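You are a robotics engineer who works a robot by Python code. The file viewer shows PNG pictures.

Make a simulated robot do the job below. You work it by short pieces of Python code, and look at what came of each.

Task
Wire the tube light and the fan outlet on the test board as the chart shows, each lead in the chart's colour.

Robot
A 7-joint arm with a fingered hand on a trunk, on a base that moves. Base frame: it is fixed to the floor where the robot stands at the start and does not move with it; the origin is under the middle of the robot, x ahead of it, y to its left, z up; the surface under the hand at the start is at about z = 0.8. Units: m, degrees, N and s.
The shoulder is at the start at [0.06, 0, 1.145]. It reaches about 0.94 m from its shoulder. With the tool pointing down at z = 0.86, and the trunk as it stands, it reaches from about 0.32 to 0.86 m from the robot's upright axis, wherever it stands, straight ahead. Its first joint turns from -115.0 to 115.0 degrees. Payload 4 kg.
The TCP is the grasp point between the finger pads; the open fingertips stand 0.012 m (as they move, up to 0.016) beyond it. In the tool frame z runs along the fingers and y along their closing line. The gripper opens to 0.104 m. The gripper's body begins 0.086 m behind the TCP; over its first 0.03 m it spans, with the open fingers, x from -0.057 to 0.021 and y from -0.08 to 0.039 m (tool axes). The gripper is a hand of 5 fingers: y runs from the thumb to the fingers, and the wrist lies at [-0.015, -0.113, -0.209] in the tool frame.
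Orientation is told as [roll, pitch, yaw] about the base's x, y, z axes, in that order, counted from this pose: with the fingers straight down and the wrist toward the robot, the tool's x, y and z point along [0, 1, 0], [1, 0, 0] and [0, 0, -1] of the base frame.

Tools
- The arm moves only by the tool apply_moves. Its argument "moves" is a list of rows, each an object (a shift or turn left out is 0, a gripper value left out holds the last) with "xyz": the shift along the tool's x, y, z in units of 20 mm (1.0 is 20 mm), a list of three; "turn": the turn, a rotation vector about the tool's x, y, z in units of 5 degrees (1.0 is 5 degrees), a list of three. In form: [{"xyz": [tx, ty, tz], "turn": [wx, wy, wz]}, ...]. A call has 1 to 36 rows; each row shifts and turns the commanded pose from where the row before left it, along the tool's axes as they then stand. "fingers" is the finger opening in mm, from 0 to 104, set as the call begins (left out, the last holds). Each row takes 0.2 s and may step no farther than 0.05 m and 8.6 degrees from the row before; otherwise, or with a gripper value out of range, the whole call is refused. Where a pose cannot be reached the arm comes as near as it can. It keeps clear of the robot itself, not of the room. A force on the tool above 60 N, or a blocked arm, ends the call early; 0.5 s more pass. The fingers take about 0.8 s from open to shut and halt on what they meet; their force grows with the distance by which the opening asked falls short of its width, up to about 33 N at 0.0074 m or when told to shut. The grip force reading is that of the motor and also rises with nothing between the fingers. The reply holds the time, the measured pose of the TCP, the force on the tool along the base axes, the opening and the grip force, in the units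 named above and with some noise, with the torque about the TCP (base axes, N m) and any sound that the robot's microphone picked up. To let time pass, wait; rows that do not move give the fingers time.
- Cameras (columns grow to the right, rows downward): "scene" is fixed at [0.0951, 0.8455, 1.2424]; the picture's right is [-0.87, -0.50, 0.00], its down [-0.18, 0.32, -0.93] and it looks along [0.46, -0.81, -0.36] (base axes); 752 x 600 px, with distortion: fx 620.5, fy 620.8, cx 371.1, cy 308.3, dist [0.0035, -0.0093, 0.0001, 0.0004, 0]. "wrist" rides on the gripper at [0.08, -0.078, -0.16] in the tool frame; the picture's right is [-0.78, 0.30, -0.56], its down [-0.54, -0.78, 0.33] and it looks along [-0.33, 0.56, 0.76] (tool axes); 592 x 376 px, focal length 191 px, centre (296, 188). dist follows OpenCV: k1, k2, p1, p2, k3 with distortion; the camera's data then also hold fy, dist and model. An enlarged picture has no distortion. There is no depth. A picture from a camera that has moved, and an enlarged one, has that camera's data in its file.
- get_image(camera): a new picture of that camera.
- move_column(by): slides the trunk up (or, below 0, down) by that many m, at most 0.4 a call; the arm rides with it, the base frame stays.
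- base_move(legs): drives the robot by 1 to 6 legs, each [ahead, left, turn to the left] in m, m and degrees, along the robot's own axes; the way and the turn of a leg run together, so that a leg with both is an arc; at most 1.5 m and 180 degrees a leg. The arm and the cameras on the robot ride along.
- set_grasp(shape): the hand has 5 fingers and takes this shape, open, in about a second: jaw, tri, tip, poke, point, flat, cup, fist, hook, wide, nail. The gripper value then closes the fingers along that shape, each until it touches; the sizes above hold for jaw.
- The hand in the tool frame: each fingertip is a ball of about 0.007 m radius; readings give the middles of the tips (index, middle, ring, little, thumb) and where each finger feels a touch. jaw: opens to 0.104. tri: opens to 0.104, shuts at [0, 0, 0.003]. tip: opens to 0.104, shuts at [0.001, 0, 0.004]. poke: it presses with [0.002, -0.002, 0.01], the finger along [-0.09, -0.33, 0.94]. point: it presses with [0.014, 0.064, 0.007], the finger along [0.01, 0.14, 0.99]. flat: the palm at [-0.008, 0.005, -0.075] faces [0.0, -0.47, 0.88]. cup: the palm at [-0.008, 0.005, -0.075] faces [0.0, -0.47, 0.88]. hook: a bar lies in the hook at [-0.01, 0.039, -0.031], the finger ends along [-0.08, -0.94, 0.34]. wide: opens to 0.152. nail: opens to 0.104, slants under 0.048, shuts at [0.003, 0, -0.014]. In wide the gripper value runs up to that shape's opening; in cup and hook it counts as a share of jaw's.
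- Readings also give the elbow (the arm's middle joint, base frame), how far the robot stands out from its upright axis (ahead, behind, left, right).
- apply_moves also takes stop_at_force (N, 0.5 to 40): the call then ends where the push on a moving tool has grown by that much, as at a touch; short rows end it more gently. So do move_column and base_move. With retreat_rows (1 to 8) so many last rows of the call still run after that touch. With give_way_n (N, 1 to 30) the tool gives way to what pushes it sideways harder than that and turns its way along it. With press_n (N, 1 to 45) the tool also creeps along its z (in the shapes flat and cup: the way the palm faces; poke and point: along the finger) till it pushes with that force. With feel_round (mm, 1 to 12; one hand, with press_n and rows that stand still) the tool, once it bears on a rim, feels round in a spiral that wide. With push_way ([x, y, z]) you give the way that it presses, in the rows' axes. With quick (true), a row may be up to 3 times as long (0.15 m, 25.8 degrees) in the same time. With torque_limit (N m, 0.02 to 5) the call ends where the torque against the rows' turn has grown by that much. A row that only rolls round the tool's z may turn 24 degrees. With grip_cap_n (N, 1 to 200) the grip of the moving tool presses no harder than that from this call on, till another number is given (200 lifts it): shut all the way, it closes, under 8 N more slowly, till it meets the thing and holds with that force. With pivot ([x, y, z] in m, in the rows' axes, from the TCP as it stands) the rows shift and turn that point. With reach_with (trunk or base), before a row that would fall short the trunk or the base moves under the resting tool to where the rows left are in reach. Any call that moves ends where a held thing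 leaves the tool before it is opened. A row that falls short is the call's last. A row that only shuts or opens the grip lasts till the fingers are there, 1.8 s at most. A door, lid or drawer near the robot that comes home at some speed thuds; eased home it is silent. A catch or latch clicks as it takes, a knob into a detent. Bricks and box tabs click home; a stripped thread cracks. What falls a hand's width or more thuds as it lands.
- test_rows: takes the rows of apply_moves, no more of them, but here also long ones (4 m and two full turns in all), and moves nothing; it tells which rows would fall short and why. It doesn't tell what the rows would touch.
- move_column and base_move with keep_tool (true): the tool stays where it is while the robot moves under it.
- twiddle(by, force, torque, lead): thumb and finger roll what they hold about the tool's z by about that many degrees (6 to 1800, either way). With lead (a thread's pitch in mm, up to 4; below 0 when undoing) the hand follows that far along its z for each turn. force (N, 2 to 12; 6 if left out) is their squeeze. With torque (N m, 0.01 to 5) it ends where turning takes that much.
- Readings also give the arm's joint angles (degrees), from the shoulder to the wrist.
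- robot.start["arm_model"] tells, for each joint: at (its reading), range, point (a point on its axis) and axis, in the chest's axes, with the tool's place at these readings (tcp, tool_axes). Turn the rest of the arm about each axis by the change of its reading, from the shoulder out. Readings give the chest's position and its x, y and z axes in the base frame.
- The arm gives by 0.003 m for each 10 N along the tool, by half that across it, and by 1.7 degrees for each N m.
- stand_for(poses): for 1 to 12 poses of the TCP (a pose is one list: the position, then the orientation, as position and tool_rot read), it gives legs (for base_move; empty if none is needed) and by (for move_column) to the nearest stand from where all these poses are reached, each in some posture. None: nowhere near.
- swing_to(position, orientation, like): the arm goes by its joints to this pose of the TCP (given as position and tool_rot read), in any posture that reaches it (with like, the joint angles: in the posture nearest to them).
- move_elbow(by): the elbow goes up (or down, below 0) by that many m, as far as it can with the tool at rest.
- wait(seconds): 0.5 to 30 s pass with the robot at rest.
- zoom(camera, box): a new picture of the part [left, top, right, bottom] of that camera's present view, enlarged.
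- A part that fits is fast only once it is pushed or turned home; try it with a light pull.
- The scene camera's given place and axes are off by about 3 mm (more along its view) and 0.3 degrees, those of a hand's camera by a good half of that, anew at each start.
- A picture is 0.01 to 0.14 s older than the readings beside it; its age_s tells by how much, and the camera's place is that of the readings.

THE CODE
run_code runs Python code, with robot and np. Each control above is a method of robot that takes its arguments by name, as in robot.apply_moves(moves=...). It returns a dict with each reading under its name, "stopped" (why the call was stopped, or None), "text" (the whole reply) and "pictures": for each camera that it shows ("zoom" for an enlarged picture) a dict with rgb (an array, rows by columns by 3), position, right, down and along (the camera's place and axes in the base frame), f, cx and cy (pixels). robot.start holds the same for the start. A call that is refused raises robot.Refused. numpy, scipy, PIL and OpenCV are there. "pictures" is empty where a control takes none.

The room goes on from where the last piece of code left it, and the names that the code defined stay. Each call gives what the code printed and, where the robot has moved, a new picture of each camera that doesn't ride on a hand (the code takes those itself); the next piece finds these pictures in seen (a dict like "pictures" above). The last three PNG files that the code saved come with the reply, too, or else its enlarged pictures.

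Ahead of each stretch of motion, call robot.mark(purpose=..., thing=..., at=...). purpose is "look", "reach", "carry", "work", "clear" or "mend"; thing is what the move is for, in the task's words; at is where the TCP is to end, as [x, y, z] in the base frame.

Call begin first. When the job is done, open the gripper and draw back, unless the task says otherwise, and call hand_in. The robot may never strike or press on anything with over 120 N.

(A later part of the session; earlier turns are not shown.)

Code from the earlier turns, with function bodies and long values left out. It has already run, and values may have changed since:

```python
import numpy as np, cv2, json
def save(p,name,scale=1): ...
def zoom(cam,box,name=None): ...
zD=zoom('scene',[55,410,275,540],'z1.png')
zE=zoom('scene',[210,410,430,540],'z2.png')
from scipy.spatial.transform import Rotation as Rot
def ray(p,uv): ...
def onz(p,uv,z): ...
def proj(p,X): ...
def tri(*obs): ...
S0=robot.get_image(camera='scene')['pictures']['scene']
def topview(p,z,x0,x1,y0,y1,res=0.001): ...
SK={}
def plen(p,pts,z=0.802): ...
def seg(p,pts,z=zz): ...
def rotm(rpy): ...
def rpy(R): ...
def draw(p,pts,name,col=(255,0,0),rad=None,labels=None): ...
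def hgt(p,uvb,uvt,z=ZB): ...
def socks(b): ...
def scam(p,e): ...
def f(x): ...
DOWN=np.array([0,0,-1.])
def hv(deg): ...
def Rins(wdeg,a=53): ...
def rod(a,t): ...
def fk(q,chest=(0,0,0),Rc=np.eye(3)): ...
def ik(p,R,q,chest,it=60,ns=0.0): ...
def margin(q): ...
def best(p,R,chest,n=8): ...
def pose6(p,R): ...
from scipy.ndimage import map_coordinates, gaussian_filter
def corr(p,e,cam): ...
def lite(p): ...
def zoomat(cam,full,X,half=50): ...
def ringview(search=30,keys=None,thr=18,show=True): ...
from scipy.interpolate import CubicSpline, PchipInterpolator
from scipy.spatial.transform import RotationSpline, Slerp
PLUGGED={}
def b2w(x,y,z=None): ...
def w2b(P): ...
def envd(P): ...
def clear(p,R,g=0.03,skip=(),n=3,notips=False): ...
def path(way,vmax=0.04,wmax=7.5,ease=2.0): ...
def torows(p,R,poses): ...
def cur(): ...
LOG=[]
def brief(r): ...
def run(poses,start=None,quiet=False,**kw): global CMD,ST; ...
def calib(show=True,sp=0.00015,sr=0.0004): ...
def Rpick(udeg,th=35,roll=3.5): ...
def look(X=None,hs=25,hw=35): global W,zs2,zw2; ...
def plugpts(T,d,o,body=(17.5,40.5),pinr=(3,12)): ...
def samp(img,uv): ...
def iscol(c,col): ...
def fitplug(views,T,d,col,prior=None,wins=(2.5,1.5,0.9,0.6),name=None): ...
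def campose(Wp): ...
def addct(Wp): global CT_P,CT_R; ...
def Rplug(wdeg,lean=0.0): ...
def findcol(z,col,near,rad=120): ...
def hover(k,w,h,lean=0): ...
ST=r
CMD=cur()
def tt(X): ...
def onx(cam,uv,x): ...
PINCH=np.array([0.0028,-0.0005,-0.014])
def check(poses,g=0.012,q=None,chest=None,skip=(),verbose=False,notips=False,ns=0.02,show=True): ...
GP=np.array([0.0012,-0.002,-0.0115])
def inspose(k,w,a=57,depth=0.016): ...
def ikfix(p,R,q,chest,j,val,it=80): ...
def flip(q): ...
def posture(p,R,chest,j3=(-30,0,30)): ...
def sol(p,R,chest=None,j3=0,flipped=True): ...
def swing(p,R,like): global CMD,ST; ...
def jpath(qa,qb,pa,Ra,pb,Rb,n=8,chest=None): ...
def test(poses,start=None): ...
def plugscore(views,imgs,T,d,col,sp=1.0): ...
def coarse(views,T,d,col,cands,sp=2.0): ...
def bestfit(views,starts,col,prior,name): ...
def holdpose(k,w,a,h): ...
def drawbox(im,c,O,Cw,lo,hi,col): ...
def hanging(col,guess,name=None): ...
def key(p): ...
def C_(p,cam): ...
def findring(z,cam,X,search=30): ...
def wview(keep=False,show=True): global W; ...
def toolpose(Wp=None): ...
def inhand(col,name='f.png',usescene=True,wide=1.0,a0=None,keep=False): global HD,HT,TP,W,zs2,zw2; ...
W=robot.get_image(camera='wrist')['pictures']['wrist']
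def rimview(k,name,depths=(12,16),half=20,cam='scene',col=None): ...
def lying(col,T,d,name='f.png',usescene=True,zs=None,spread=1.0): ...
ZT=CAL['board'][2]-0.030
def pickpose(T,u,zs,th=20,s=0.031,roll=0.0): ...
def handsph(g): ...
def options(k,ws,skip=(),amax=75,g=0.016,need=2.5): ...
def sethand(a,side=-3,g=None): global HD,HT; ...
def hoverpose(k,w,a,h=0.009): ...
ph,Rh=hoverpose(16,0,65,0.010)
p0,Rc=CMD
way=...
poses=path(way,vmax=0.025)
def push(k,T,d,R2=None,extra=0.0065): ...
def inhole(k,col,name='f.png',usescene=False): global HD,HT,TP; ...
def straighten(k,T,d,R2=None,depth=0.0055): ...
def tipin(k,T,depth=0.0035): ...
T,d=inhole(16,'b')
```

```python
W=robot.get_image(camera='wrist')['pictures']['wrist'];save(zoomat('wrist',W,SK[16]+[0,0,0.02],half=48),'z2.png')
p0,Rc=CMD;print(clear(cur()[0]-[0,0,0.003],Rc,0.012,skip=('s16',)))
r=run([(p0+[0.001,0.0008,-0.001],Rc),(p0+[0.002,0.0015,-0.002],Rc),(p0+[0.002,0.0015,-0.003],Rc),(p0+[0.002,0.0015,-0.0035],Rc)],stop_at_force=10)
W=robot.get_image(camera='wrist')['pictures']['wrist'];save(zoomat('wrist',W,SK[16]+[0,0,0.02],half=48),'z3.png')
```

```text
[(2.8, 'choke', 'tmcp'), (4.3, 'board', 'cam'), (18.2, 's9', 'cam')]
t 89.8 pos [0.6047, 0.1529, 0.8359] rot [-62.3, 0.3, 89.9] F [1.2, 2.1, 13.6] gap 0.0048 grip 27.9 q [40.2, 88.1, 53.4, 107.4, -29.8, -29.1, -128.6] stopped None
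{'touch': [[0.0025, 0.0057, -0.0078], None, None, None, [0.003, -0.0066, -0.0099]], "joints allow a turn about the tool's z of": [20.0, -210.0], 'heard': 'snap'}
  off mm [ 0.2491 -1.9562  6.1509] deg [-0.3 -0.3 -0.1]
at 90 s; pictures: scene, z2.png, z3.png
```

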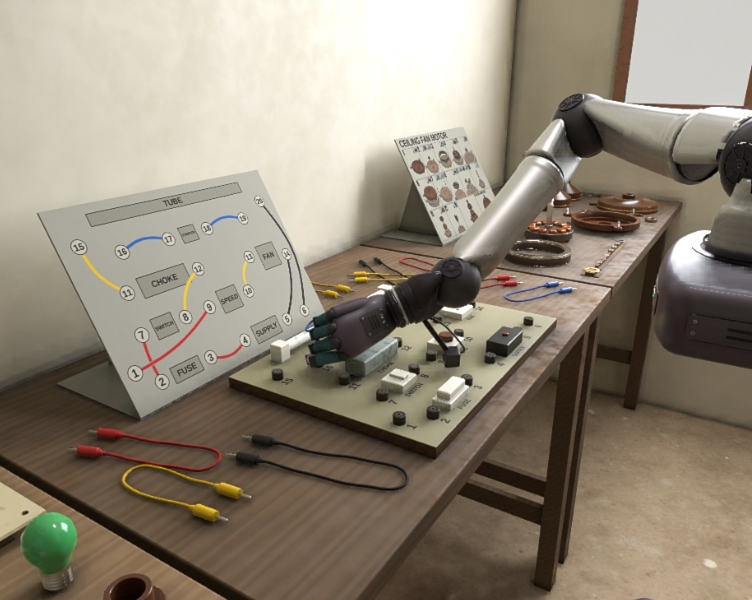

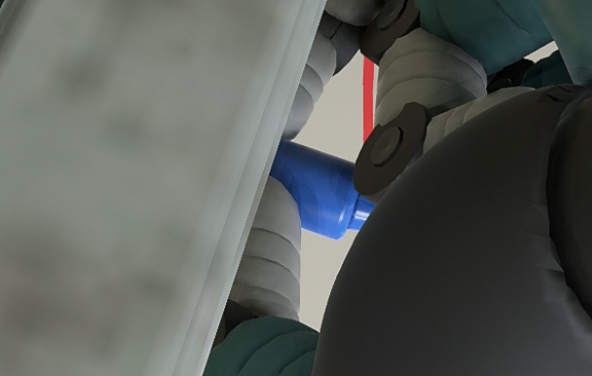

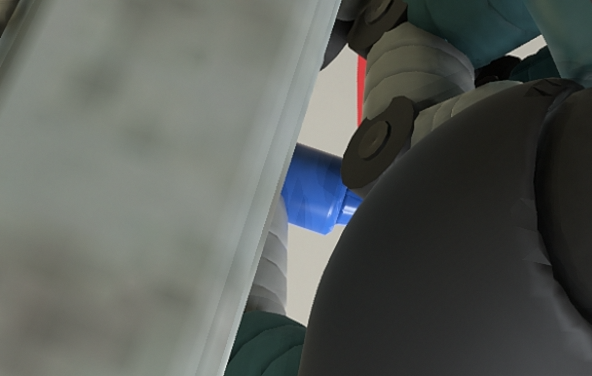

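```python
PLUGGED[16]='b'
GP=np.array([0.001,-0.0012,-0.0105])
def wrange(k,plugged,need=2.0,amin=54):
    old=dict(PLUGGED);PLUGGED.clear();PLUGGED.update({j:1 for j in plugged if j!=k});out=[]
    for w in range(-130,121,10):
        b=None
        for a in(70,66,62,58,54):
            if clear(*inspose(k,w,a,depth=0.021),0.016,skip=('s%d'%k,),n=1)[0][0]>=need: b=a;break
        if b: out.append('%d:%d'%(w,b))
    PLUGGED.clear();PLUGGED.update(old);return ' '.join(out)
order=[17,16,15,11,19,18,12,8,13,10,1,9,7,2,3,4,14,5,20,6]
for i,k in enumerate(order[2:],2): print(k,'|',wrange(k,order[:i]))
print()
for k in order[2:]: print(k,'all|',wrange(k,order))
```

```text
15 | -130:66 -120:66 -110:66 -100:66 -90:66 -80:66 -70:66 -60:66 -50:66 -40:62 -30:58 -20:62 -10:58 0:54 10:58
11 | -120:66 -110:66 -100:66 -90:66 -80:66 -70:66 -60:66 -50:62 70:58 80:54 90:58 100:54
19 | -80:54 -70:54 -60:58 -50:54 -40:54 -30:58 -20:58 -10:62 0:62 10:66 20:66 30:66 40:66 50:66 60:66 70:66 80:66 90:66 100:66 110:58 120:58
18 | -80:54 -70:58 30:58 40:62 50:58 80:54 90:58 100:58 110:58 120:58
12 | -80:62 -70:54 50:58 60:58 70:62 80:54 90:62
8 | -80:62 -70:66 50:62 60:62 70:62 80:58 90:62 100:54 120:54
13 | -130:54 -120:54 -110:58 -90:62 -80:62 -70:62 -60:62 -50:62 -40:62 -30:54 -20:54 -10:54 0:54 10:54 20:54 30:54 40:58 50:66 60:66 70:66 80:66 90:66 100:66 110:62
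10 | -130:54 -120:54 -110:54 -100:54 -90:54 -80:62 -70:66 -60:58 40:58 50:54 80:66 90:62
1 | -130:66 -120:66 -110:66 -100:66 -90:66 -80:66 -70:70 -60:70 -50:70 -40:58 -30:54 -20:58 -10:70 0:70 10:70 20:66 30:62 40:62 50:62 60:62 70:58 80:58 90:54 100:54 110:54 120:54
9 | 50:54 60:54 70:54 80:58 90:62 110:62
7 | -110:66 -100:66 80:54 90:54
2 | 60:54 70:58 80:58 90:54 100:58 110:54 120:54
3 | -120:58 -110:54 -100:58 -90:66 -80:66 -70:66 -60:66 40:66 50:62 60:58 70:62 80:62 90:54 100:62 110:58
4 | -100:54 -90:54 -80:54 -70:54 80:58 90:62 100:58 110:54
14 | -130:54 -120:54 -110:54 -100:54 -90:54 -60:62 30:66 40:66 50:66 60:66 70:66 80:66 90:66 100:66 110:66 120:66
5 | -100:58 -90:66 -80:66 -70:62 50:66 60:66 70:66 80:66 90:66 100:66 110:62 120:62
20 | -130:54 10:66 20:66 30:66 40:66 50:66 60:66 70:66 80:66 90:66 100:66 110:66 120:66
6 | 0:70 10:70 20:70 30:70 40:66 50:66 60:66 70:66 80:66 90:66 100:66 110:66 120:66

15 all| -130:66 -120:66 -110:66 -100:66 -90:66 -80:66 -70:66 -60:66 -50:66 -40:62 -20:54 -10:54 0:54
11 all| -120:66 -110:66 -100:66 -90:66 -80:66 -70:66 70:58 90:58 100:54
19 all| -70:54 30:66 40:66 50:66
18 all| 50:58 80:54 90:58 100:58 110:58 120:58
12 all| -80:54 -70:54 60:58 70:62 80:54 90:62
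8 all| -80:54 -70:58
13 all| -130:54 -120:54 -110:58 -90:62 40:58 50:54 60:54 70:58 80:62 90:62 100:58 110:58
10 all| -130:54 -120:54 -110:54 -100:54 -90:54 -80:62 -70:54 -60:54 40:58 50:54 80:62 90:62
1 all| -130:66 -120:66 -110:66 -100:66 -90:66 -80:66 -70:70 -60:70
9 all| 50:54 70:54 80:58 90:62 110:62
7 all| -110:66 -100:66 80:54 90:54
2 all| 80:58 90:54 100:58 110:54 120:54
3 all| -120:58 -110:54 -100:58 -90:66 -80:66 -70:66 -60:66 40:66 80:54 90:54 100:54 110:54
4 all| -100:54 -90:54 -80:54 -70:54 80:58 90:62 100:58 110:54
14 all| -130:54 -120:54 -110:54 -100:54 -90:54 -60:62 30:66 40:66 50:66 60:66 70:66 80:66 90:66 100:66 110:66 120:66
5 all| -100:58 -90:66 -80:66 -70:62
20 all| -130:54 10:66 20:66 30:66 40:66 50:66 60:66 70:66 80:66 90:66 100:66 110:66 120:66
6 all| 0:70 10:70 20:70 30:70 40:66 50:66 60:66 70:66 80:66 90:66 100:66 110:66 120:66
at 90 s; pictures: none, as the robot has not moved
```

```python
GS=0.035
def RR(psi,tau):
    y=hv(psi);u=hv(psi+90);t=np.radians(tau);z=DOWN*np.cos(t)+u*np.sin(t);return np.stack([np.cross(y,z),y,z],1)
def pt_of(R,near=None):
    psi=np.degrees(np.arctan2(R[1,1],R[0,1]));tau=np.degrees(np.arctan2(R[:,2]@hv(psi+90),-R[2,2]))
    if near is not None: psi+=360*np.round((near-psi)/360)
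    return psi,tau
def route(keys,start=None,vmax=0.04,wmax=7.5,ease=2.0):
    """keys: (pinch point, psi, tau); smooth way from the present pose"""
    p,R=start or CMD;psi,tau=pt_of(R,keys[0][1]);dR=Rot.from_matrix(R@RR(psi,tau).T).as_rotvec()
    K=np.array([np.r_[p+R@GP,psi,tau]]+[np.r_[k[0],k[1],k[2]] for k in keys])
    d=np.maximum(np.linalg.norm(np.diff(K[:,:3],axis=0),axis=1)/vmax,np.linalg.norm(np.diff(K[:,3:],axis=0),axis=1)/wmax)+1e-3
    t=np.r_[0,np.cumsum(d)];tt=np.linspace(0,t[-1],max(12,int(t[-1]*3)));V=PchipInterpolator(t,K)(tt);way=[]
    for v,s in zip(V,tt):
        Rv=Rot.from_rotvec(dR*max(0,1-s/min(t[-1],4))).as_matrix()@RR(v[3],v[4]);way.append((v[:3]-Rv@GP,Rv))
    return path(way,vmax,wmax,ease)
def inspose(k,w,a=57,depth=0.016,s=None):
    R=Rins(w,a);return SK[k]+[0,0,(GS if s is None else s)-depth]-R@GP,R
def pinch_s(): return float((HT-GP)@HD)
def sethand(a,side=0,s=None):
    global HD,HT
    HD=np.array([np.sin(np.radians(a))*np.cos(np.radians(side)),np.sin(np.radians(side)),np.cos(np.radians(a))*np.cos(np.radians(side))]);HT=GP+(GS if s is None else s)*HD
def hoverkey(k,w,a,h=0.010):
    R=Rins(w,a);return (SK[k]+[0,0,h]-R@(HT-GP),w+90,-a)
def pickkey(T,u,zs,th=20,up=0.0,s=None):
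    G=np.r_[np.array(T)[:2],zs+0.0075]-(GS if s is None else s)*hv(u);R=RR(u-90,th)
    return (G-R@PINCH+R@GP+[0,0,up],u-90,th)
def kp(key): R=RR(key[1],key[2]);return key[0]-R@GP,R
def release(gap=20):
    p0,Rc=CMD;pm=cur()[0];p1=np.r_[pm[:2],pm[2]-0.0005]
    return run([((p0+p1)/2,Rc),(p1,Rc),(p1+[0,0,0.001],Rc)],fingers=gap,quiet=True)
def backkey(up=0.03,back=0.022):
    p,R=CMD;psi,tau=pt_of(R);return (p+R@GP+[0,0,up]-back*hv(psi-90),psi,tau)
def mark(purpose,thing,at): robot.mark(purpose=purpose,thing=thing,at=[round(float(v),4) for v in at])
order=[17,16,15,11,7,2,19,18,12,8,13,10,1,9,3,4,14,5,20,6]
for i,k in enumerate(order[2:],2): print(k,'|',wrange(k,order[:i]))
mark('clear','plug in socket 16',[0.50,0.24,0.94])
release()
poses=route([backkey(),(np.array([0.52,0.2,0.93]),92,-30),(np.array([0.46,0.27,0.93]),95,5)]);check(poses,0.02,ns=0,skip=('P16',));test(poses)
r=run(poses)
z1=zoom('scene',[250,260,450,420],'z1.png')
```

```text
15 | -130:66 -120:66 -110:66 -100:66 -90:66 -80:66 -70:66 -60:66 -50:66 -40:66 -30:58 -20:62 -10:58 0:58 10:58
11 | -120:66 -110:66 -100:66 -90:66 -80:66 -70:66 -60:66 -50:62 70:62 80:54 90:58 100:54
7 | -110:66 -100:66 -90:66 -80:66 -70:66 -60:70 -50:70 -40:70 -30:66 -20:54 -10:54 0:54 10:54 20:54 30:54 40:54 50:62 60:58 70:58 80:62 90:62 100:54
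2 | -130:66 -120:66 -110:66 -100:66 -90:70 -80:70 -70:70 -60:70 -50:70 -40:70 60:54 70:58 80:58 90:58 100:62 110:54 120:54
19 | -90:54 -80:58 -70:58 -60:58 -50:54 -40:54 -30:58 -20:62 -10:62 0:62 10:66 20:66 30:66 40:66 50:66 60:66 70:66 80:66 90:66 100:66 110:62 120:62
18 | -90:54 -80:58 -70:58 30:58 40:62 50:62 60:54 70:54 80:58 90:62 100:62 110:62 120:58
12 | -80:62 -70:54 50:58 60:58 70:62 80:54 90:62
8 | -130:58 -100:58 -90:58 -80:58 -70:62 40:54 50:62 60:62 70:62 80:58 90:62 100:58 120:58
13 | -130:58 -120:54 -110:62 -90:62 -80:62 -70:62 -60:62 -50:62 -40:66 -30:66 -20:66 -10:66 0:62 10:62 20:62 30:66 40:66 50:66 60:66 70:66 80:66 90:66 100:66 110:62
10 | -130:54 -120:58 -110:58 -100:58 -90:54 -80:62 -70:66 -60:62 -50:62 -40:62 20:66 30:62 40:62 50:62 60:58 70:62 80:66 90:62
1 | -130:66 -120:66 -110:66 -100:66 -90:66 -80:70 -70:70 -60:70 40:54
9 | 40:62 50:62 60:58 70:58 80:58 90:62 110:62
3 | -120:58 -110:58 -100:62 -90:66 -80:66 -70:70 -60:70 40:70 50:66 60:58 70:62 80:62 90:54 100:62 110:62
4 | -100:54 -90:58 -80:54 -70:54 70:58 80:62 90:62 100:58 110:54
14 | -130:58 -120:58 -110:58 -100:54 -90:54 -80:54 -70:54 -60:62 -50:66 -40:70 -30:70 -20:70 -10:66 0:66 10:66 20:66 30:66 40:66 50:66 60:66 70:66 80:66 90:66 100:66 110:66 120:66
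5 | -110:58 -100:62 -90:70 -80:70 -70:66 50:66 60:66 70:66 80:66 90:66 100:66 110:62 120:62
20 | -130:54 10:66 20:66 30:66 40:66 50:66 60:66 70:66 80:66 90:66 100:66 110:66 120:66
6 | 0:70 10:70 20:70 30:70 40:70 50:66 60:66 70:66 80:66 90:66 100:66 110:66 120:66
rows 12 ik err 0.0001 margin 33 q end [  3.  49.  33.  95.  21.  38. -91.] clear (15.8, 'choke', 'tmcp', 0) arm 0.071
every row is in reach
t 94.1 pos [0.4599, 0.2717, 0.9186] rot [5.0, 0.4, 94.9] F [1.0, -0.3, 0.3] gap 0.0205 grip 0.0 q [4.6, 49.8, 34.3, 95.8, 18.9, 36.7, -90.1] stopped None
{"joints allow a turn about the tool's z of": [260.0, -140.0]}
  off mm [-0.0762  0.4975 -0.8528] deg [-0.4  -0.03 -0.1 ]
at 94 s; pictures: scene, z1.png
```

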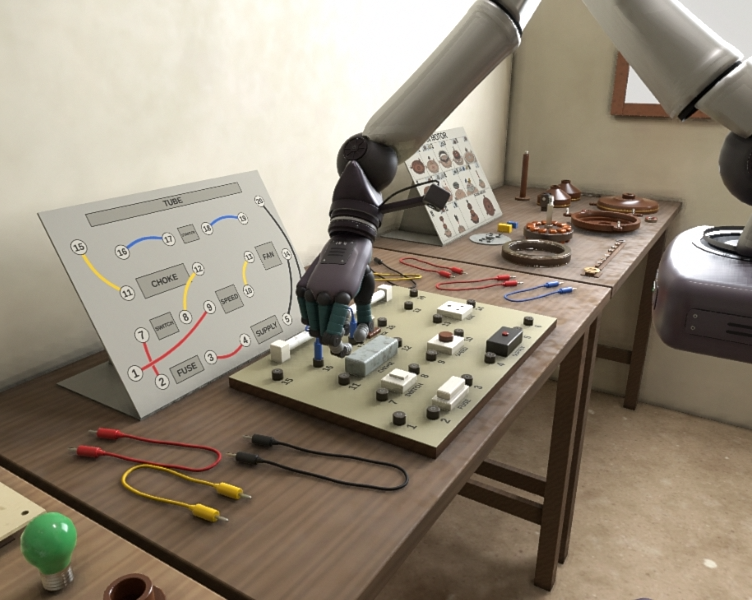

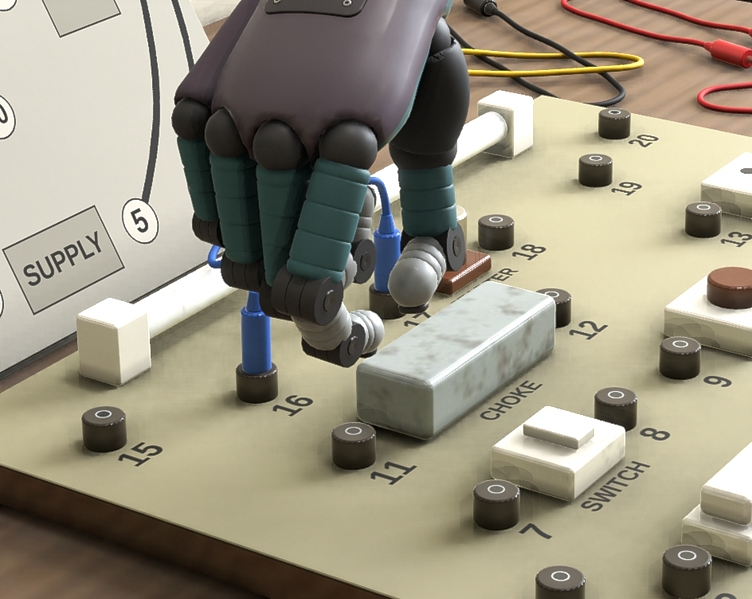

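```python
mark('reach','first plug of the yellow lead for 15-11',[0.52,0.437,0.80])
def base(dx,dy,**kw):
    global ST,CMD
    r=robot.base_move(legs=[[float(dx),float(dy),0.0]],**kw);ST=r;LOG.append(r);CMD=cur();brief(r);print(r['robot x, y, heading'],r['chest position']);return r
r=base(0.07,0.14)
wview();save(W,'w.png',2)
c=C_(zD,'scene')
for n,a,b in[('y1',(671,377),(597,353)),('y2',(593,454),(516,428)),('r1',(114,151),(182,158)),('r2',(44,211),(114,219))]:
    A,B=onz(c,a,ZT+.006),onz(c,b,ZT+.006);print(n,A,np.degrees(np.arctan2(*(A-B)[1::-1]))%360)
A,B=onz(c,(671,377),ZT+.006),onz(c,(597,353),ZT+.006)
T1,d1=lying('y',A,A-B,zs=ZT)
```

```text
t 95.8 pos [0.5305, 0.4116, 0.9173] rot [5.0, 0.5, 94.9] F [0.9, 0.5, 0.3] gap 0.0205 grip 0.0 q [4.6, 49.9, 34.2, 95.7, 18.9, 36.6, -90.0] stopped None
[0.0713, 0.139, -0.2] [0.0716, 0.1411, 1.1438]
rings [] corr [0. 0. 0. 0. 0. 0.] max res 0.0
y1 [0.4893 0.4345 0.8062] 185.3440098305199
y2 [0.4861 0.474  0.8062] 185.90152017094118
r1 [0.7567 0.4376 0.8062] 20.067239564017026
r2 [0.7443 0.4756 0.8062] 19.615811423874415
scores [np.float64(73.5), np.float64(73.5), np.float64(73.5), np.float64(73.6), np.float64(73.6)]
tip [0.4892 0.4353 0.8065] u 184.4 slope 0.1 at30 [0.5191 0.4376 0.8064]
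at 96 s; pictures: scene, w.png, f.png
```

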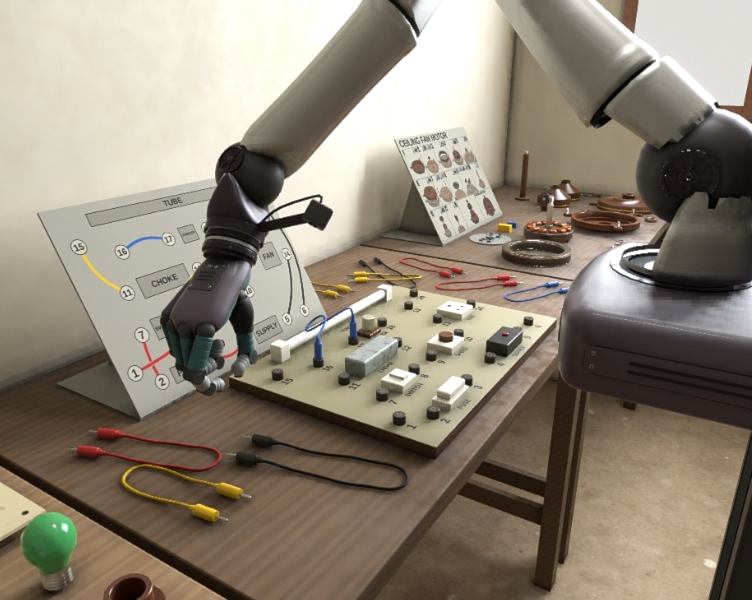

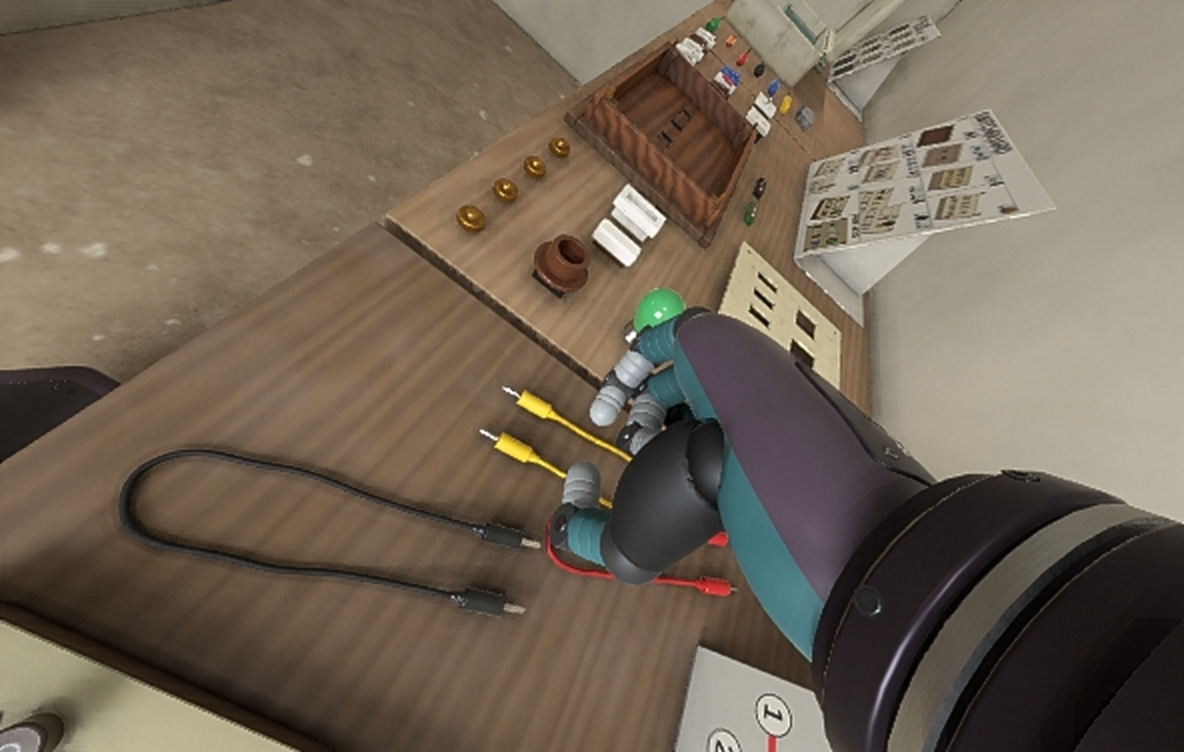

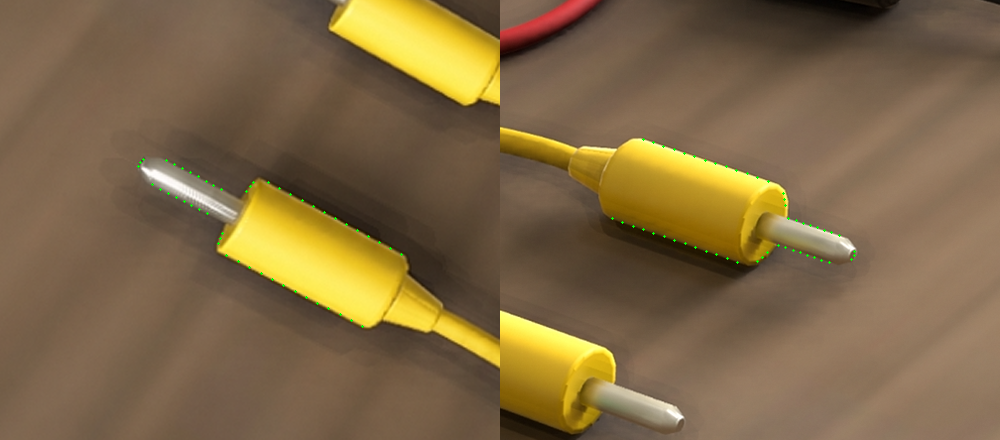

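```python
def heading(d): return np.degrees(np.arctan2(d[1],d[0]))%360
def near(psi): return psi+360*np.round((pt_of(CMD[1])[0]-psi)/360)
def grab(T,u,zs,th=24,s=None,gap=18,via=(),side=0.0,psi=None,skip=()):
    k=pickkey(T,u,zs,th,s=s);k=(k[0]+side*hv(k[1]),near(k[1]) if psi is None else psi,k[2]);pg,Rg=kp(k)
    print('clear',clear(pg+[0,0,0.002],Rg,gap/1000,n=4,skip=('table','board')))
    up=lambda h:(k[0]+[0,0,h],k[1],k[2])
    keys=list(via)+([up(0.035)] if (CMD[0]+CMD[1]@GP)[2]>k[0][2]+0.05 or via else [])+[up(0.011)]
    poses=route(keys,vmax=0.035);check(poses,gap/1000,ns=0,skip=skip)
    if not test(poses): return None
    r=run(poses,fingers=gap)
    r=run([(pg+[0,0,z],Rg) for z in(0.007,0.004,0.002,0.0005,-0.001)],stop_at_force=2.5)
    pc=pg.copy();pc[2]=max(cur()[0][2]-0.001,pg[2]-0.001);print('height of pads over surface %.1f mm'%((cur()[0][2]-pg[2])*1000+7.5))
    if cur()[0][2]-pg[2]>0.0035: print('STOPPED HIGH');return None
    return run([(pc,Rg)]*4,fingers=0,grip_cap_n=7)
r=grab(T1,heading(d1),ZT,th=25,side=-0.001)
print(r['fingertips']);look(hs=35,hw=45)
```

```text
clear [(119.1, 'chart', 'wr3'), (130.8, 's15', 'wr2'), (154.1, 'P16', 'wr3'), (155.5, 'tube', 'wr3')]
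rows 6 ik err 0.0002 margin 59 q end [ -4.  73.  28.  74.  18.  51. -83.] clear (9.4, 'table', 'ttip', 5) arm 0.116
every row is in reach
t 97.5 pos [0.5206, 0.4384, 0.8044] rot [25.2, 0.0, 94.5] F [0.3, -1.2, 0.7] gap 0.0176 grip 0.1 q [-3.2, 73.3, 28.9, 74.5, 17.6, 51.0, -83.0] stopped None
{"joints allow a turn about the tool's z of": [210.0, -80.0]}
  off mm [-0.1904  1.1721 -0.4498] deg [-0.02  0.2   0.08]
t 98.9 pos [0.5208, 0.4376, 0.7991] rot [25.2, 0.0, 94.5] F [0.2, -0.7, -0.4] gap 0.0168 grip 0.0 q [-3.2, 74.1, 28.9, 74.1, 17.5, 50.7, -83.4] stopped stopped in row 4: the force on the tool changed by as much as was asked; the commanded pose now lies on the row's line, as far along as the tool got
{"joints allow a turn about the tool's z of": [210.0, -80.0], 'stopped in row 4': "the force on the tool changed by as much as was asked; the commanded pose now lies on the row's line, as far along as the tool got"}
  off mm [0.0096 0.3721 6.2502] deg [-0.02  0.2   0.08]
height of pads over surface 12.8 mm
STOPPED HIGH
Traceback (most recent call last):
  File "code68", line 17, in <module>
    print(r['fingertips']);look(hs=35,hw=45)
          ~^^^^^^^^^^^^^^
TypeError: 'NoneType' object is not subscriptable
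at 99 s; pictures: scene
```

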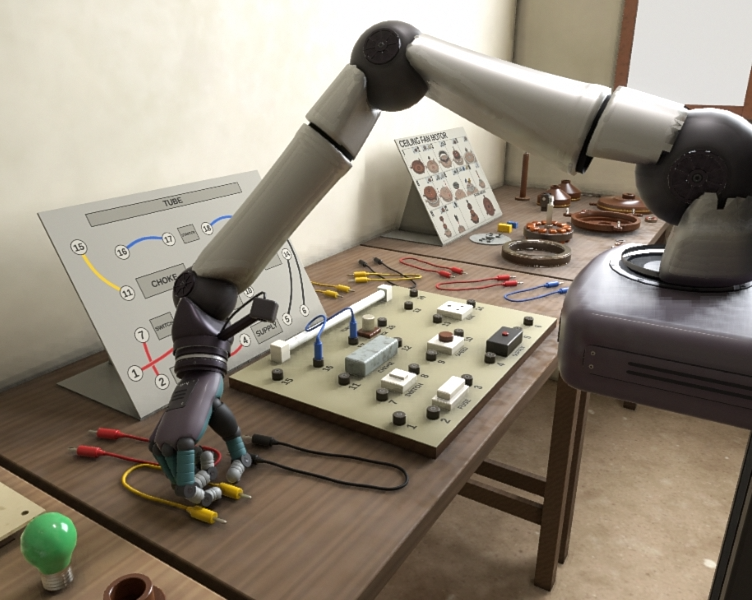

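```python
look(hs=45,hw=60)
c=C_(zD,'scene');A,B=onz(c,(593,454),ZT+.006),onz(c,(516,428),ZT+.006)
T2,d2=lying('y',A,A-B,zs=ZT)
print(C_(S0,'scene')['position'],onz(C_(zE,'scene'),(127,241),ZT+.006))
```

```text
scores [np.float64(59.7), np.float64(59.6), np.float64(59.7), np.float64(59.7), np.float64(59.7)]
tip [0.4876 0.4783 0.8057] u 184.0 slope -0.3 at30 [0.5175 0.4804 0.8058]
[0.0988 0.8451 1.2409] [0.542  0.3801 0.8062]
at 99 s; pictures: z1.png, z2.png, f.png
```

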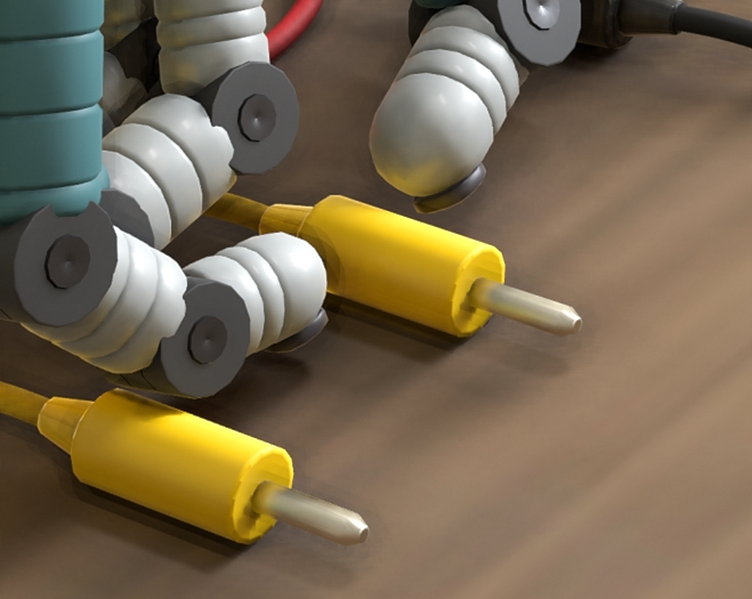

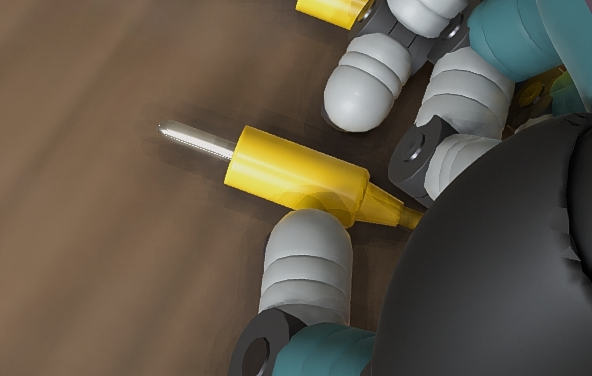

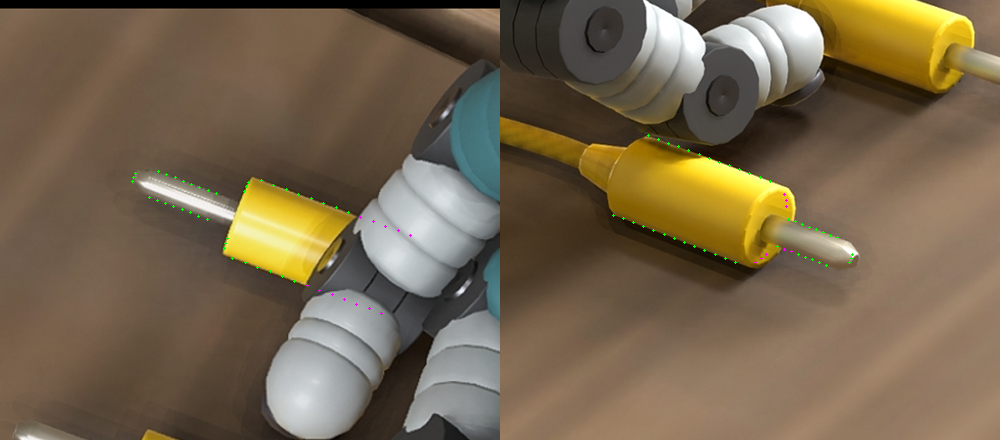

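```python
def finish_grab(k,force=4.5):
    pg,Rg=kp(k);h=cur()[0][2]-pg[2]
    r=run([(pg+[0,0,z],Rg) for z in(0.007,0.004,0.0025,0.001,0,-0.001) if z<h],stop_at_force=force)
    pc=pg.copy();pc[2]=max(cur()[0][2]-0.0012,pg[2]-0.001);print('height of pads over surface %.1f mm'%((cur()[0][2]-pg[2])*1000+7.5))
    if cur()[0][2]-pg[2]>0.0035: print('STOPPED HIGH');return None
    return run([(pc,Rg)]*4,fingers=0,grip_cap_n=7)
k=pickkey(T1,heading(d1),ZT,25);k=(k[0]-0.002*hv(k[1]),k[1],k[2])
r=finish_grab(k);look(hs=45,hw=50)
```

```text
t 100.4 pos [0.5195, 0.4367, 0.7945] rot [24.8, -0.2, 94.5] F [0.9, -0.2, 1.9] gap 0.0175 grip 0.1 q [-2.9, 74.5, 29.0, 74.4, 17.4, 49.9, -84.1] stopped None
{'touch': [None, None, None, None, [-0.0011, -0.0185, -0.0072]], "joints allow a turn about the tool's z of": [210.0, -80.0]}
  off mm [-1.3674  0.4691  1.6502] deg [ 0.21 -0.18  0.08]
height of pads over surface 8.2 mm
t 102.0 pos [0.5194, 0.4365, 0.7941] rot [24.8, -0.2, 94.5] F [-0.2, 0.6, 0.5] gap 0.0069 grip 2.8 q [-2.9, 74.5, 29.0, 74.4, 17.3, 49.9, -84.1] stopped None
{'mean force': [-0.08, 0.11, 0.59], 'touch': [[0.0033, 0.0039, -0.011], None, None, None, [0.0014, -0.0074, -0.0144]], "joints allow a turn about the tool's z of": [210.0, -80.0]}
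  off mm [-1.4674  0.2691  0.8   ] deg [ 0.21 -0.18  0.08]
at 102 s; pictures: scene, z1.png, z2.png
```

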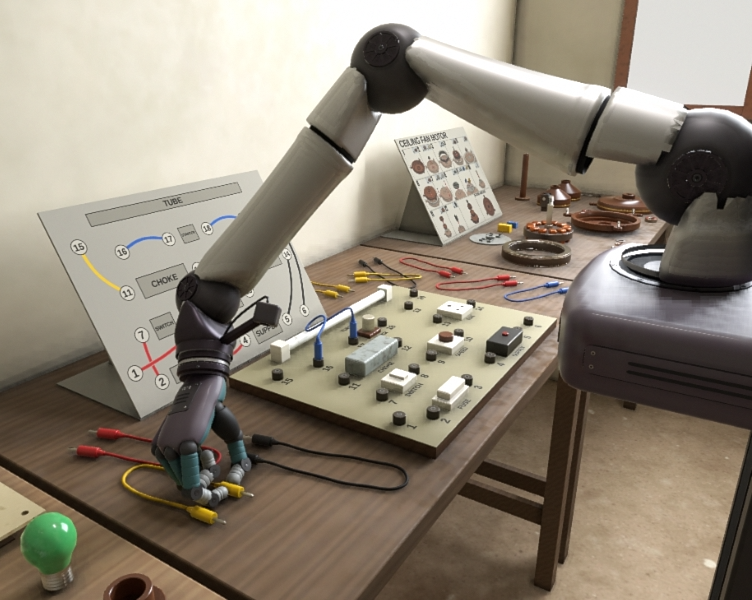

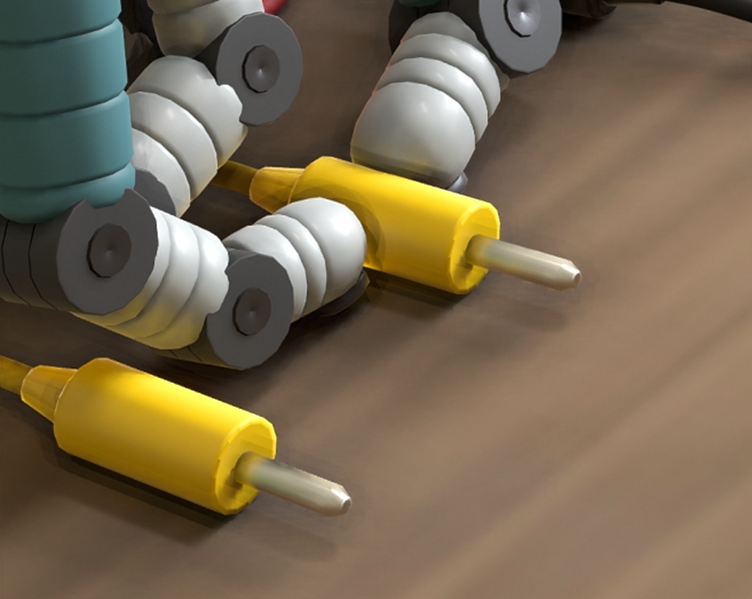

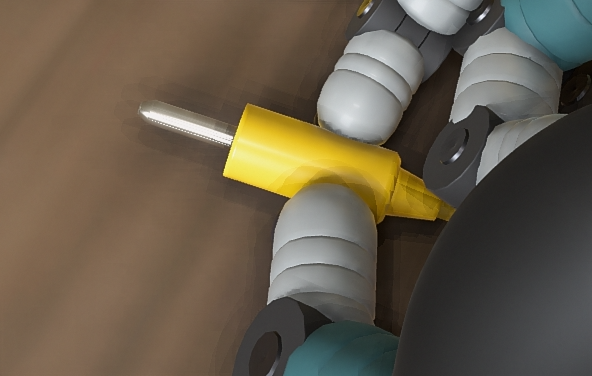

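```python
def here(): p,R=CMD;psi,tau=pt_of(R);return p+R@GP,psi,tau
g0,psi,tau=here();sethand(66,0,0.034)
mark('carry','first plug of the yellow lead, to socket 15',SK[15]+[0,0,0.015])
poses=route([(g0+[0,0,0.03],psi,tau),(np.array([0.52,0.45,0.96]),92,-12),(np.array([0.525,0.44,1.055]),86,-32),(np.array([0.575,0.36,1.062]),80,-38)],vmax=0.032,ease=2.5);check(poses,ns=0);test(poses)
r=run(poses,fingers=0,grip_cap_n=8)
T,d=inhand('y',wide=1.5)
z1=zoom('scene',[130,150,430,470],'z1.png');save(W,'w.png',2)
```

```text
rows 15 ik err 0.0001 margin 32 q end [ 21.  24.  50. 120.  15.  -4. -90.] clear (7.1, 'table', 'ttip', 0) arm 0.115
every row is in reach
t 105.6 pos [0.58, 0.3584, 1.0551] rot [-37.9, 0.0, 80.0] F [-0.2, -0.8, -0.2] gap 0.0061 grip 4.1 q [22.3, 23.3, 51.3, 120.3, 11.1, -4.5, -86.1] stopped None
{'touch': [[0.0015, 0.004, -0.0093], None, None, None, [0.0018, -0.0068, -0.011]], "joints allow a turn about the tool's z of": [350.0, -190.0]}
  off mm [-2.3507 -1.5224  0.7585] deg [0.02 0.1  0.  ]
rings [15] corr [ 0.34  0.49  0.01 -0.31  0.23 -0.44] max res 0.2
scores [np.float64(52.1), np.float64(52.0), np.float64(52.1), np.float64(52.7), np.float64(52.7)]
tip in tool mm [ 36.3737   0.2744 -10.5121] a 92.2 side 2.2 at30 [ 6.4189 -0.8827 -9.3413]
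at 108 s; pictures: scene, f.png, z1.png, w.png
```

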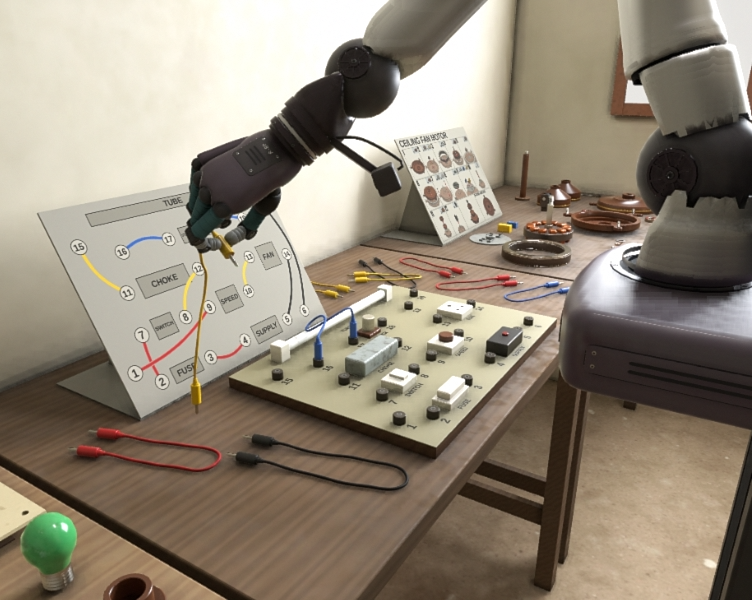

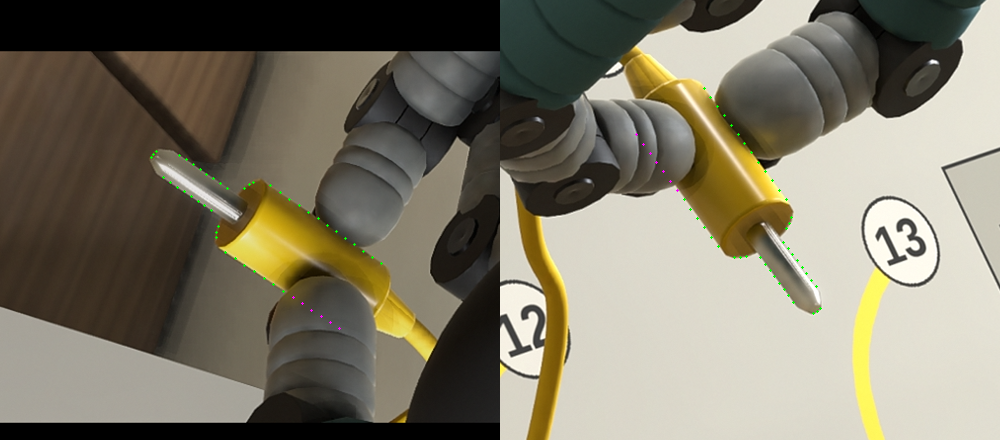

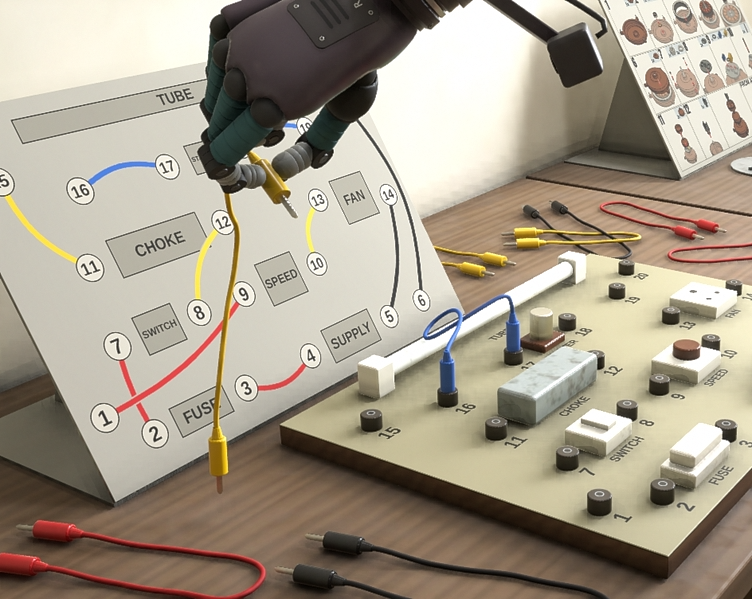

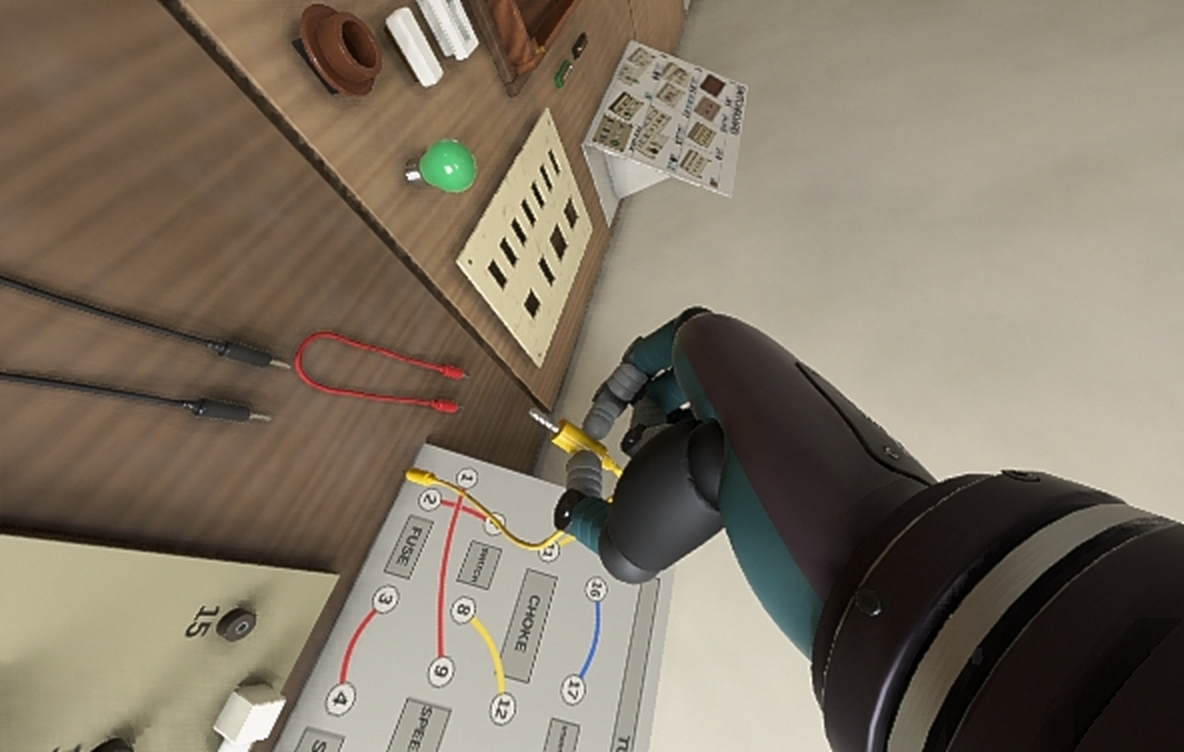

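```python
def hangtip(col,offs=None):
    """find the hanging plug: search down the scene picture under the hand"""
    g,psi,tau=here();wview(show=False);best=None
    L={'y':0.235,'b':0.245,'r':0.30,'k':0.375}[col];guess=g+0.045*hv(psi-90)-[0,0,L-0.035] if offs is None else np.array(offs)
    a=C_(zoomat('scene',S0,guess,half=75),'scene');b=C_(zoomat('wrist',W,guess,half=75),'wrist')
    def cmap(z): return gaussian_filter(iscol(z['rgb'].astype(float),col).astype(float),1.0)
    ma,mb=cmap(a),cmap(b)
    G=np.stack(np.meshgrid(*[np.arange(-.07,.071,.003)]*2,np.arange(-.05,.051,.004),indexing='ij'),-1).reshape(-1,3)+guess;sc=np.zeros(len(G))
    for z,m in((a,ma),(b,mb)):
        n=np.cross(DOWN,guess-z['position']);n/=np.linalg.norm(n)
        for o,wt in[(n*x+[0,0,h],1) for x in(-.004,0,.004) for h in(-.009,0,.009)]+[(n*x+[0,0,h],-.7) for x in(-.010,.010) for h in(-.007,.007)]+[(n*x+[0,0,-.022],-.7) for x in(-.005,.005)]:
            uv=proj(z,G+o);sc+=wt*map_coordinates(m,[uv[:,1],uv[:,0]],order=1)
    X=G[sc.argmax()];print('hang guess',X,round(sc.max(),1));T,d=hanging(col,X,'h.png');print('hanging tip',T,d,'from pinch',T-g);return T
Th=hangtip('y')
```

```text
hang guess [0.6423 0.3512 0.852 ] 17.7
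scores [np.float64(51.6), np.float64(51.6)]
hanging tip [0.643  0.3549 0.8201] [-0.0228  0.0833 -0.9963] from pinch [ 0.068  -0.0051 -0.2419]
at 109 s; pictures: h.png
```

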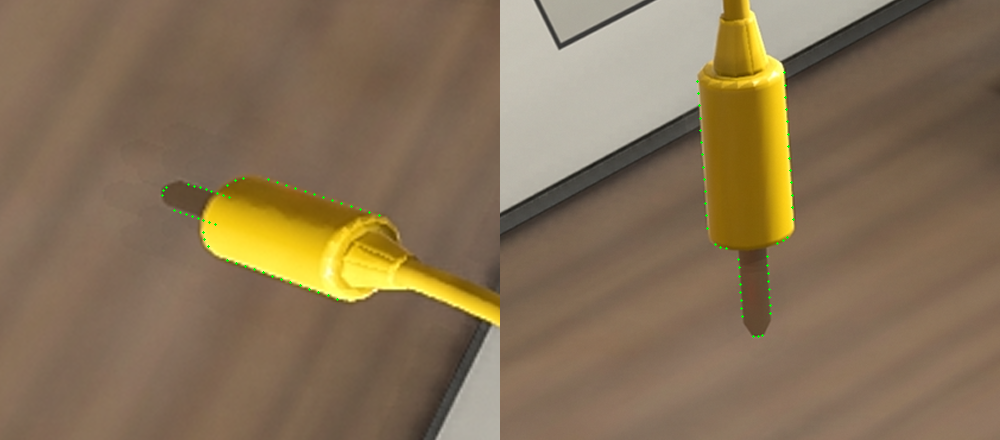

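```python
def options(k,ws,skip=(),g=0.014,need=2.0):
    s=pinch_s();out={}
    for w in ws:
        af=at=None
        for a in np.arange(72,49,-1):
            c=clear(*inspose(k,w,a,depth=0.022,s=s),g,skip=('s%d'%k,)+tuple(skip),n=1)
            if c[0][0]>=need: af=a;break
        for a in np.arange(78,49,-1):
            c2=clear(*kp(hoverkey(k,w,a,-0.004)),g,skip=('s%d'%k,)+tuple(skip),n=1)
            if c2[0][0]>=need+1: at=a;break
        print(k,'w',w,'final a',af,c[0],'tip-in a',at,c2[0]);out[w]=(af,at)
    return out
o=options(15,[-45,-35,-25,-15,-5,0,5,10])
```

```text
15 w -45 final a 69 (4.4, 'table', 'cam') tip-in a 71 (4.6, 'board', 'cam')
15 w -35 final a 62 (4.3, 's1', 'cam') tip-in a 68 (3.4, 's1', 'cam')
15 w -25 final a 62 (2.2, 's1', 'cam') tip-in a 68 (4.7, 's7', 'cam')
15 w -15 final a 61 (3.4, 'switch', 'cam') tip-in a 64 (5.1, 'switch', 'cam')
15 w -5 final a 58 (4.6, 'switch', 'cam') tip-in a 62 (5.6, 'switch', 'cam')
15 w 0 final a 58 (4.1, 'switch', 'cam') tip-in a 62 (5.6, 'switch', 'cam')
15 w 5 final a 58 (4.2, 'switch', 'cam') tip-in a 62 (4.7, 'P16', 'tmcp')
15 w 10 final a 60 (3.0, 's8', 'cam') tip-in a 61 (3.3, 'P16', 'tmcp')
at 109 s; pictures: none, as the robot has not moved
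```

```python
def landkeys(Th,target,v,zs,psi2=None):
    g,psi,tau=here();off=Th-g;td=np.r_[target,zs]-off;v=hv(v)
    return [(td+[0,0,0.006]-0.003*v,psi,tau),(td+0.022*v-[0,0,0.02],psi,tau),(td+0.06*v-[0,0,0.065],psi if psi2 is None else psi2,tau)]
def tohover(k,col,keys,w,a,h=0.011,vmax=0.022,fit=True,wide=1.5,**kw):
    hk=hoverkey(k,w,a,h);hk=(hk[0],hk[1]+360*np.round(((keys[-1][1] if keys else here()[1])-hk[1])/360),hk[2])
    pre=(hk[0]+[0,0,0.028],hk[1],hk[2]+5)
    poses=route(list(keys)+[pre,hk],vmax=vmax,ease=2.5);check(poses,ns=0)
    if not test(poses): return None,None
    r=run(poses,**kw)
    if r['stopped']: return None,None
    T,d=inhand(col,wide=wide);print('tip-socket',(T-SK[k])*1000,d);return T,d
T,d=tohover(15,'y',landkeys(Th,(0.638,0.367),-85,ZT),-25,67)
z1=zoom('scene',[130,250,430,490],'z1.png')
```

```text
rows 16 ik err 0.0000 margin 27 q end [  22.   68.   30.  120.  -12.  -68. -105.] clear (16.0, 'P16', 'tip', 15) arm 0.074
every row is in reach
t 112.9 pos [0.6424, 0.2066, 0.8718] rot [-66.8, -0.2, 64.8] F [-0.6, 0.1, 0.2] gap 0.0061 grip 3.6 q [24.8, 69.5, 32.5, 120.8, -13.1, -68.0, -108.2] stopped None
{'touch': [[0.0013, 0.0033, -0.0105], None, None, None, [0.0018, -0.0076, -0.0117]], "joints allow a turn about the tool's z of": [80.0, -230.0]}
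  off mm [-1.8013 -1.0995  1.2038] deg [ 0.27  0.1  -0.2 ]
rings [11, 15] corr [ 0.26  1.01 -0.09 -0.22  0.08 -0.09] max res 0.1
scores [np.float64(23.9), np.float64(28.9), np.float64(28.9), np.float64(27.2), np.float64(26.0)]
tip in tool mm [ 38.0287   0.0212 -10.915 ] a 101.5 side -3.7 at30 [ 8.6945  1.9438 -4.9308]
tip-socket [-2.8257 -0.7806 10.6219] [-0.5401  0.1861 -0.8208]
at 113 s; pictures: scene, f.png, z1.png
```

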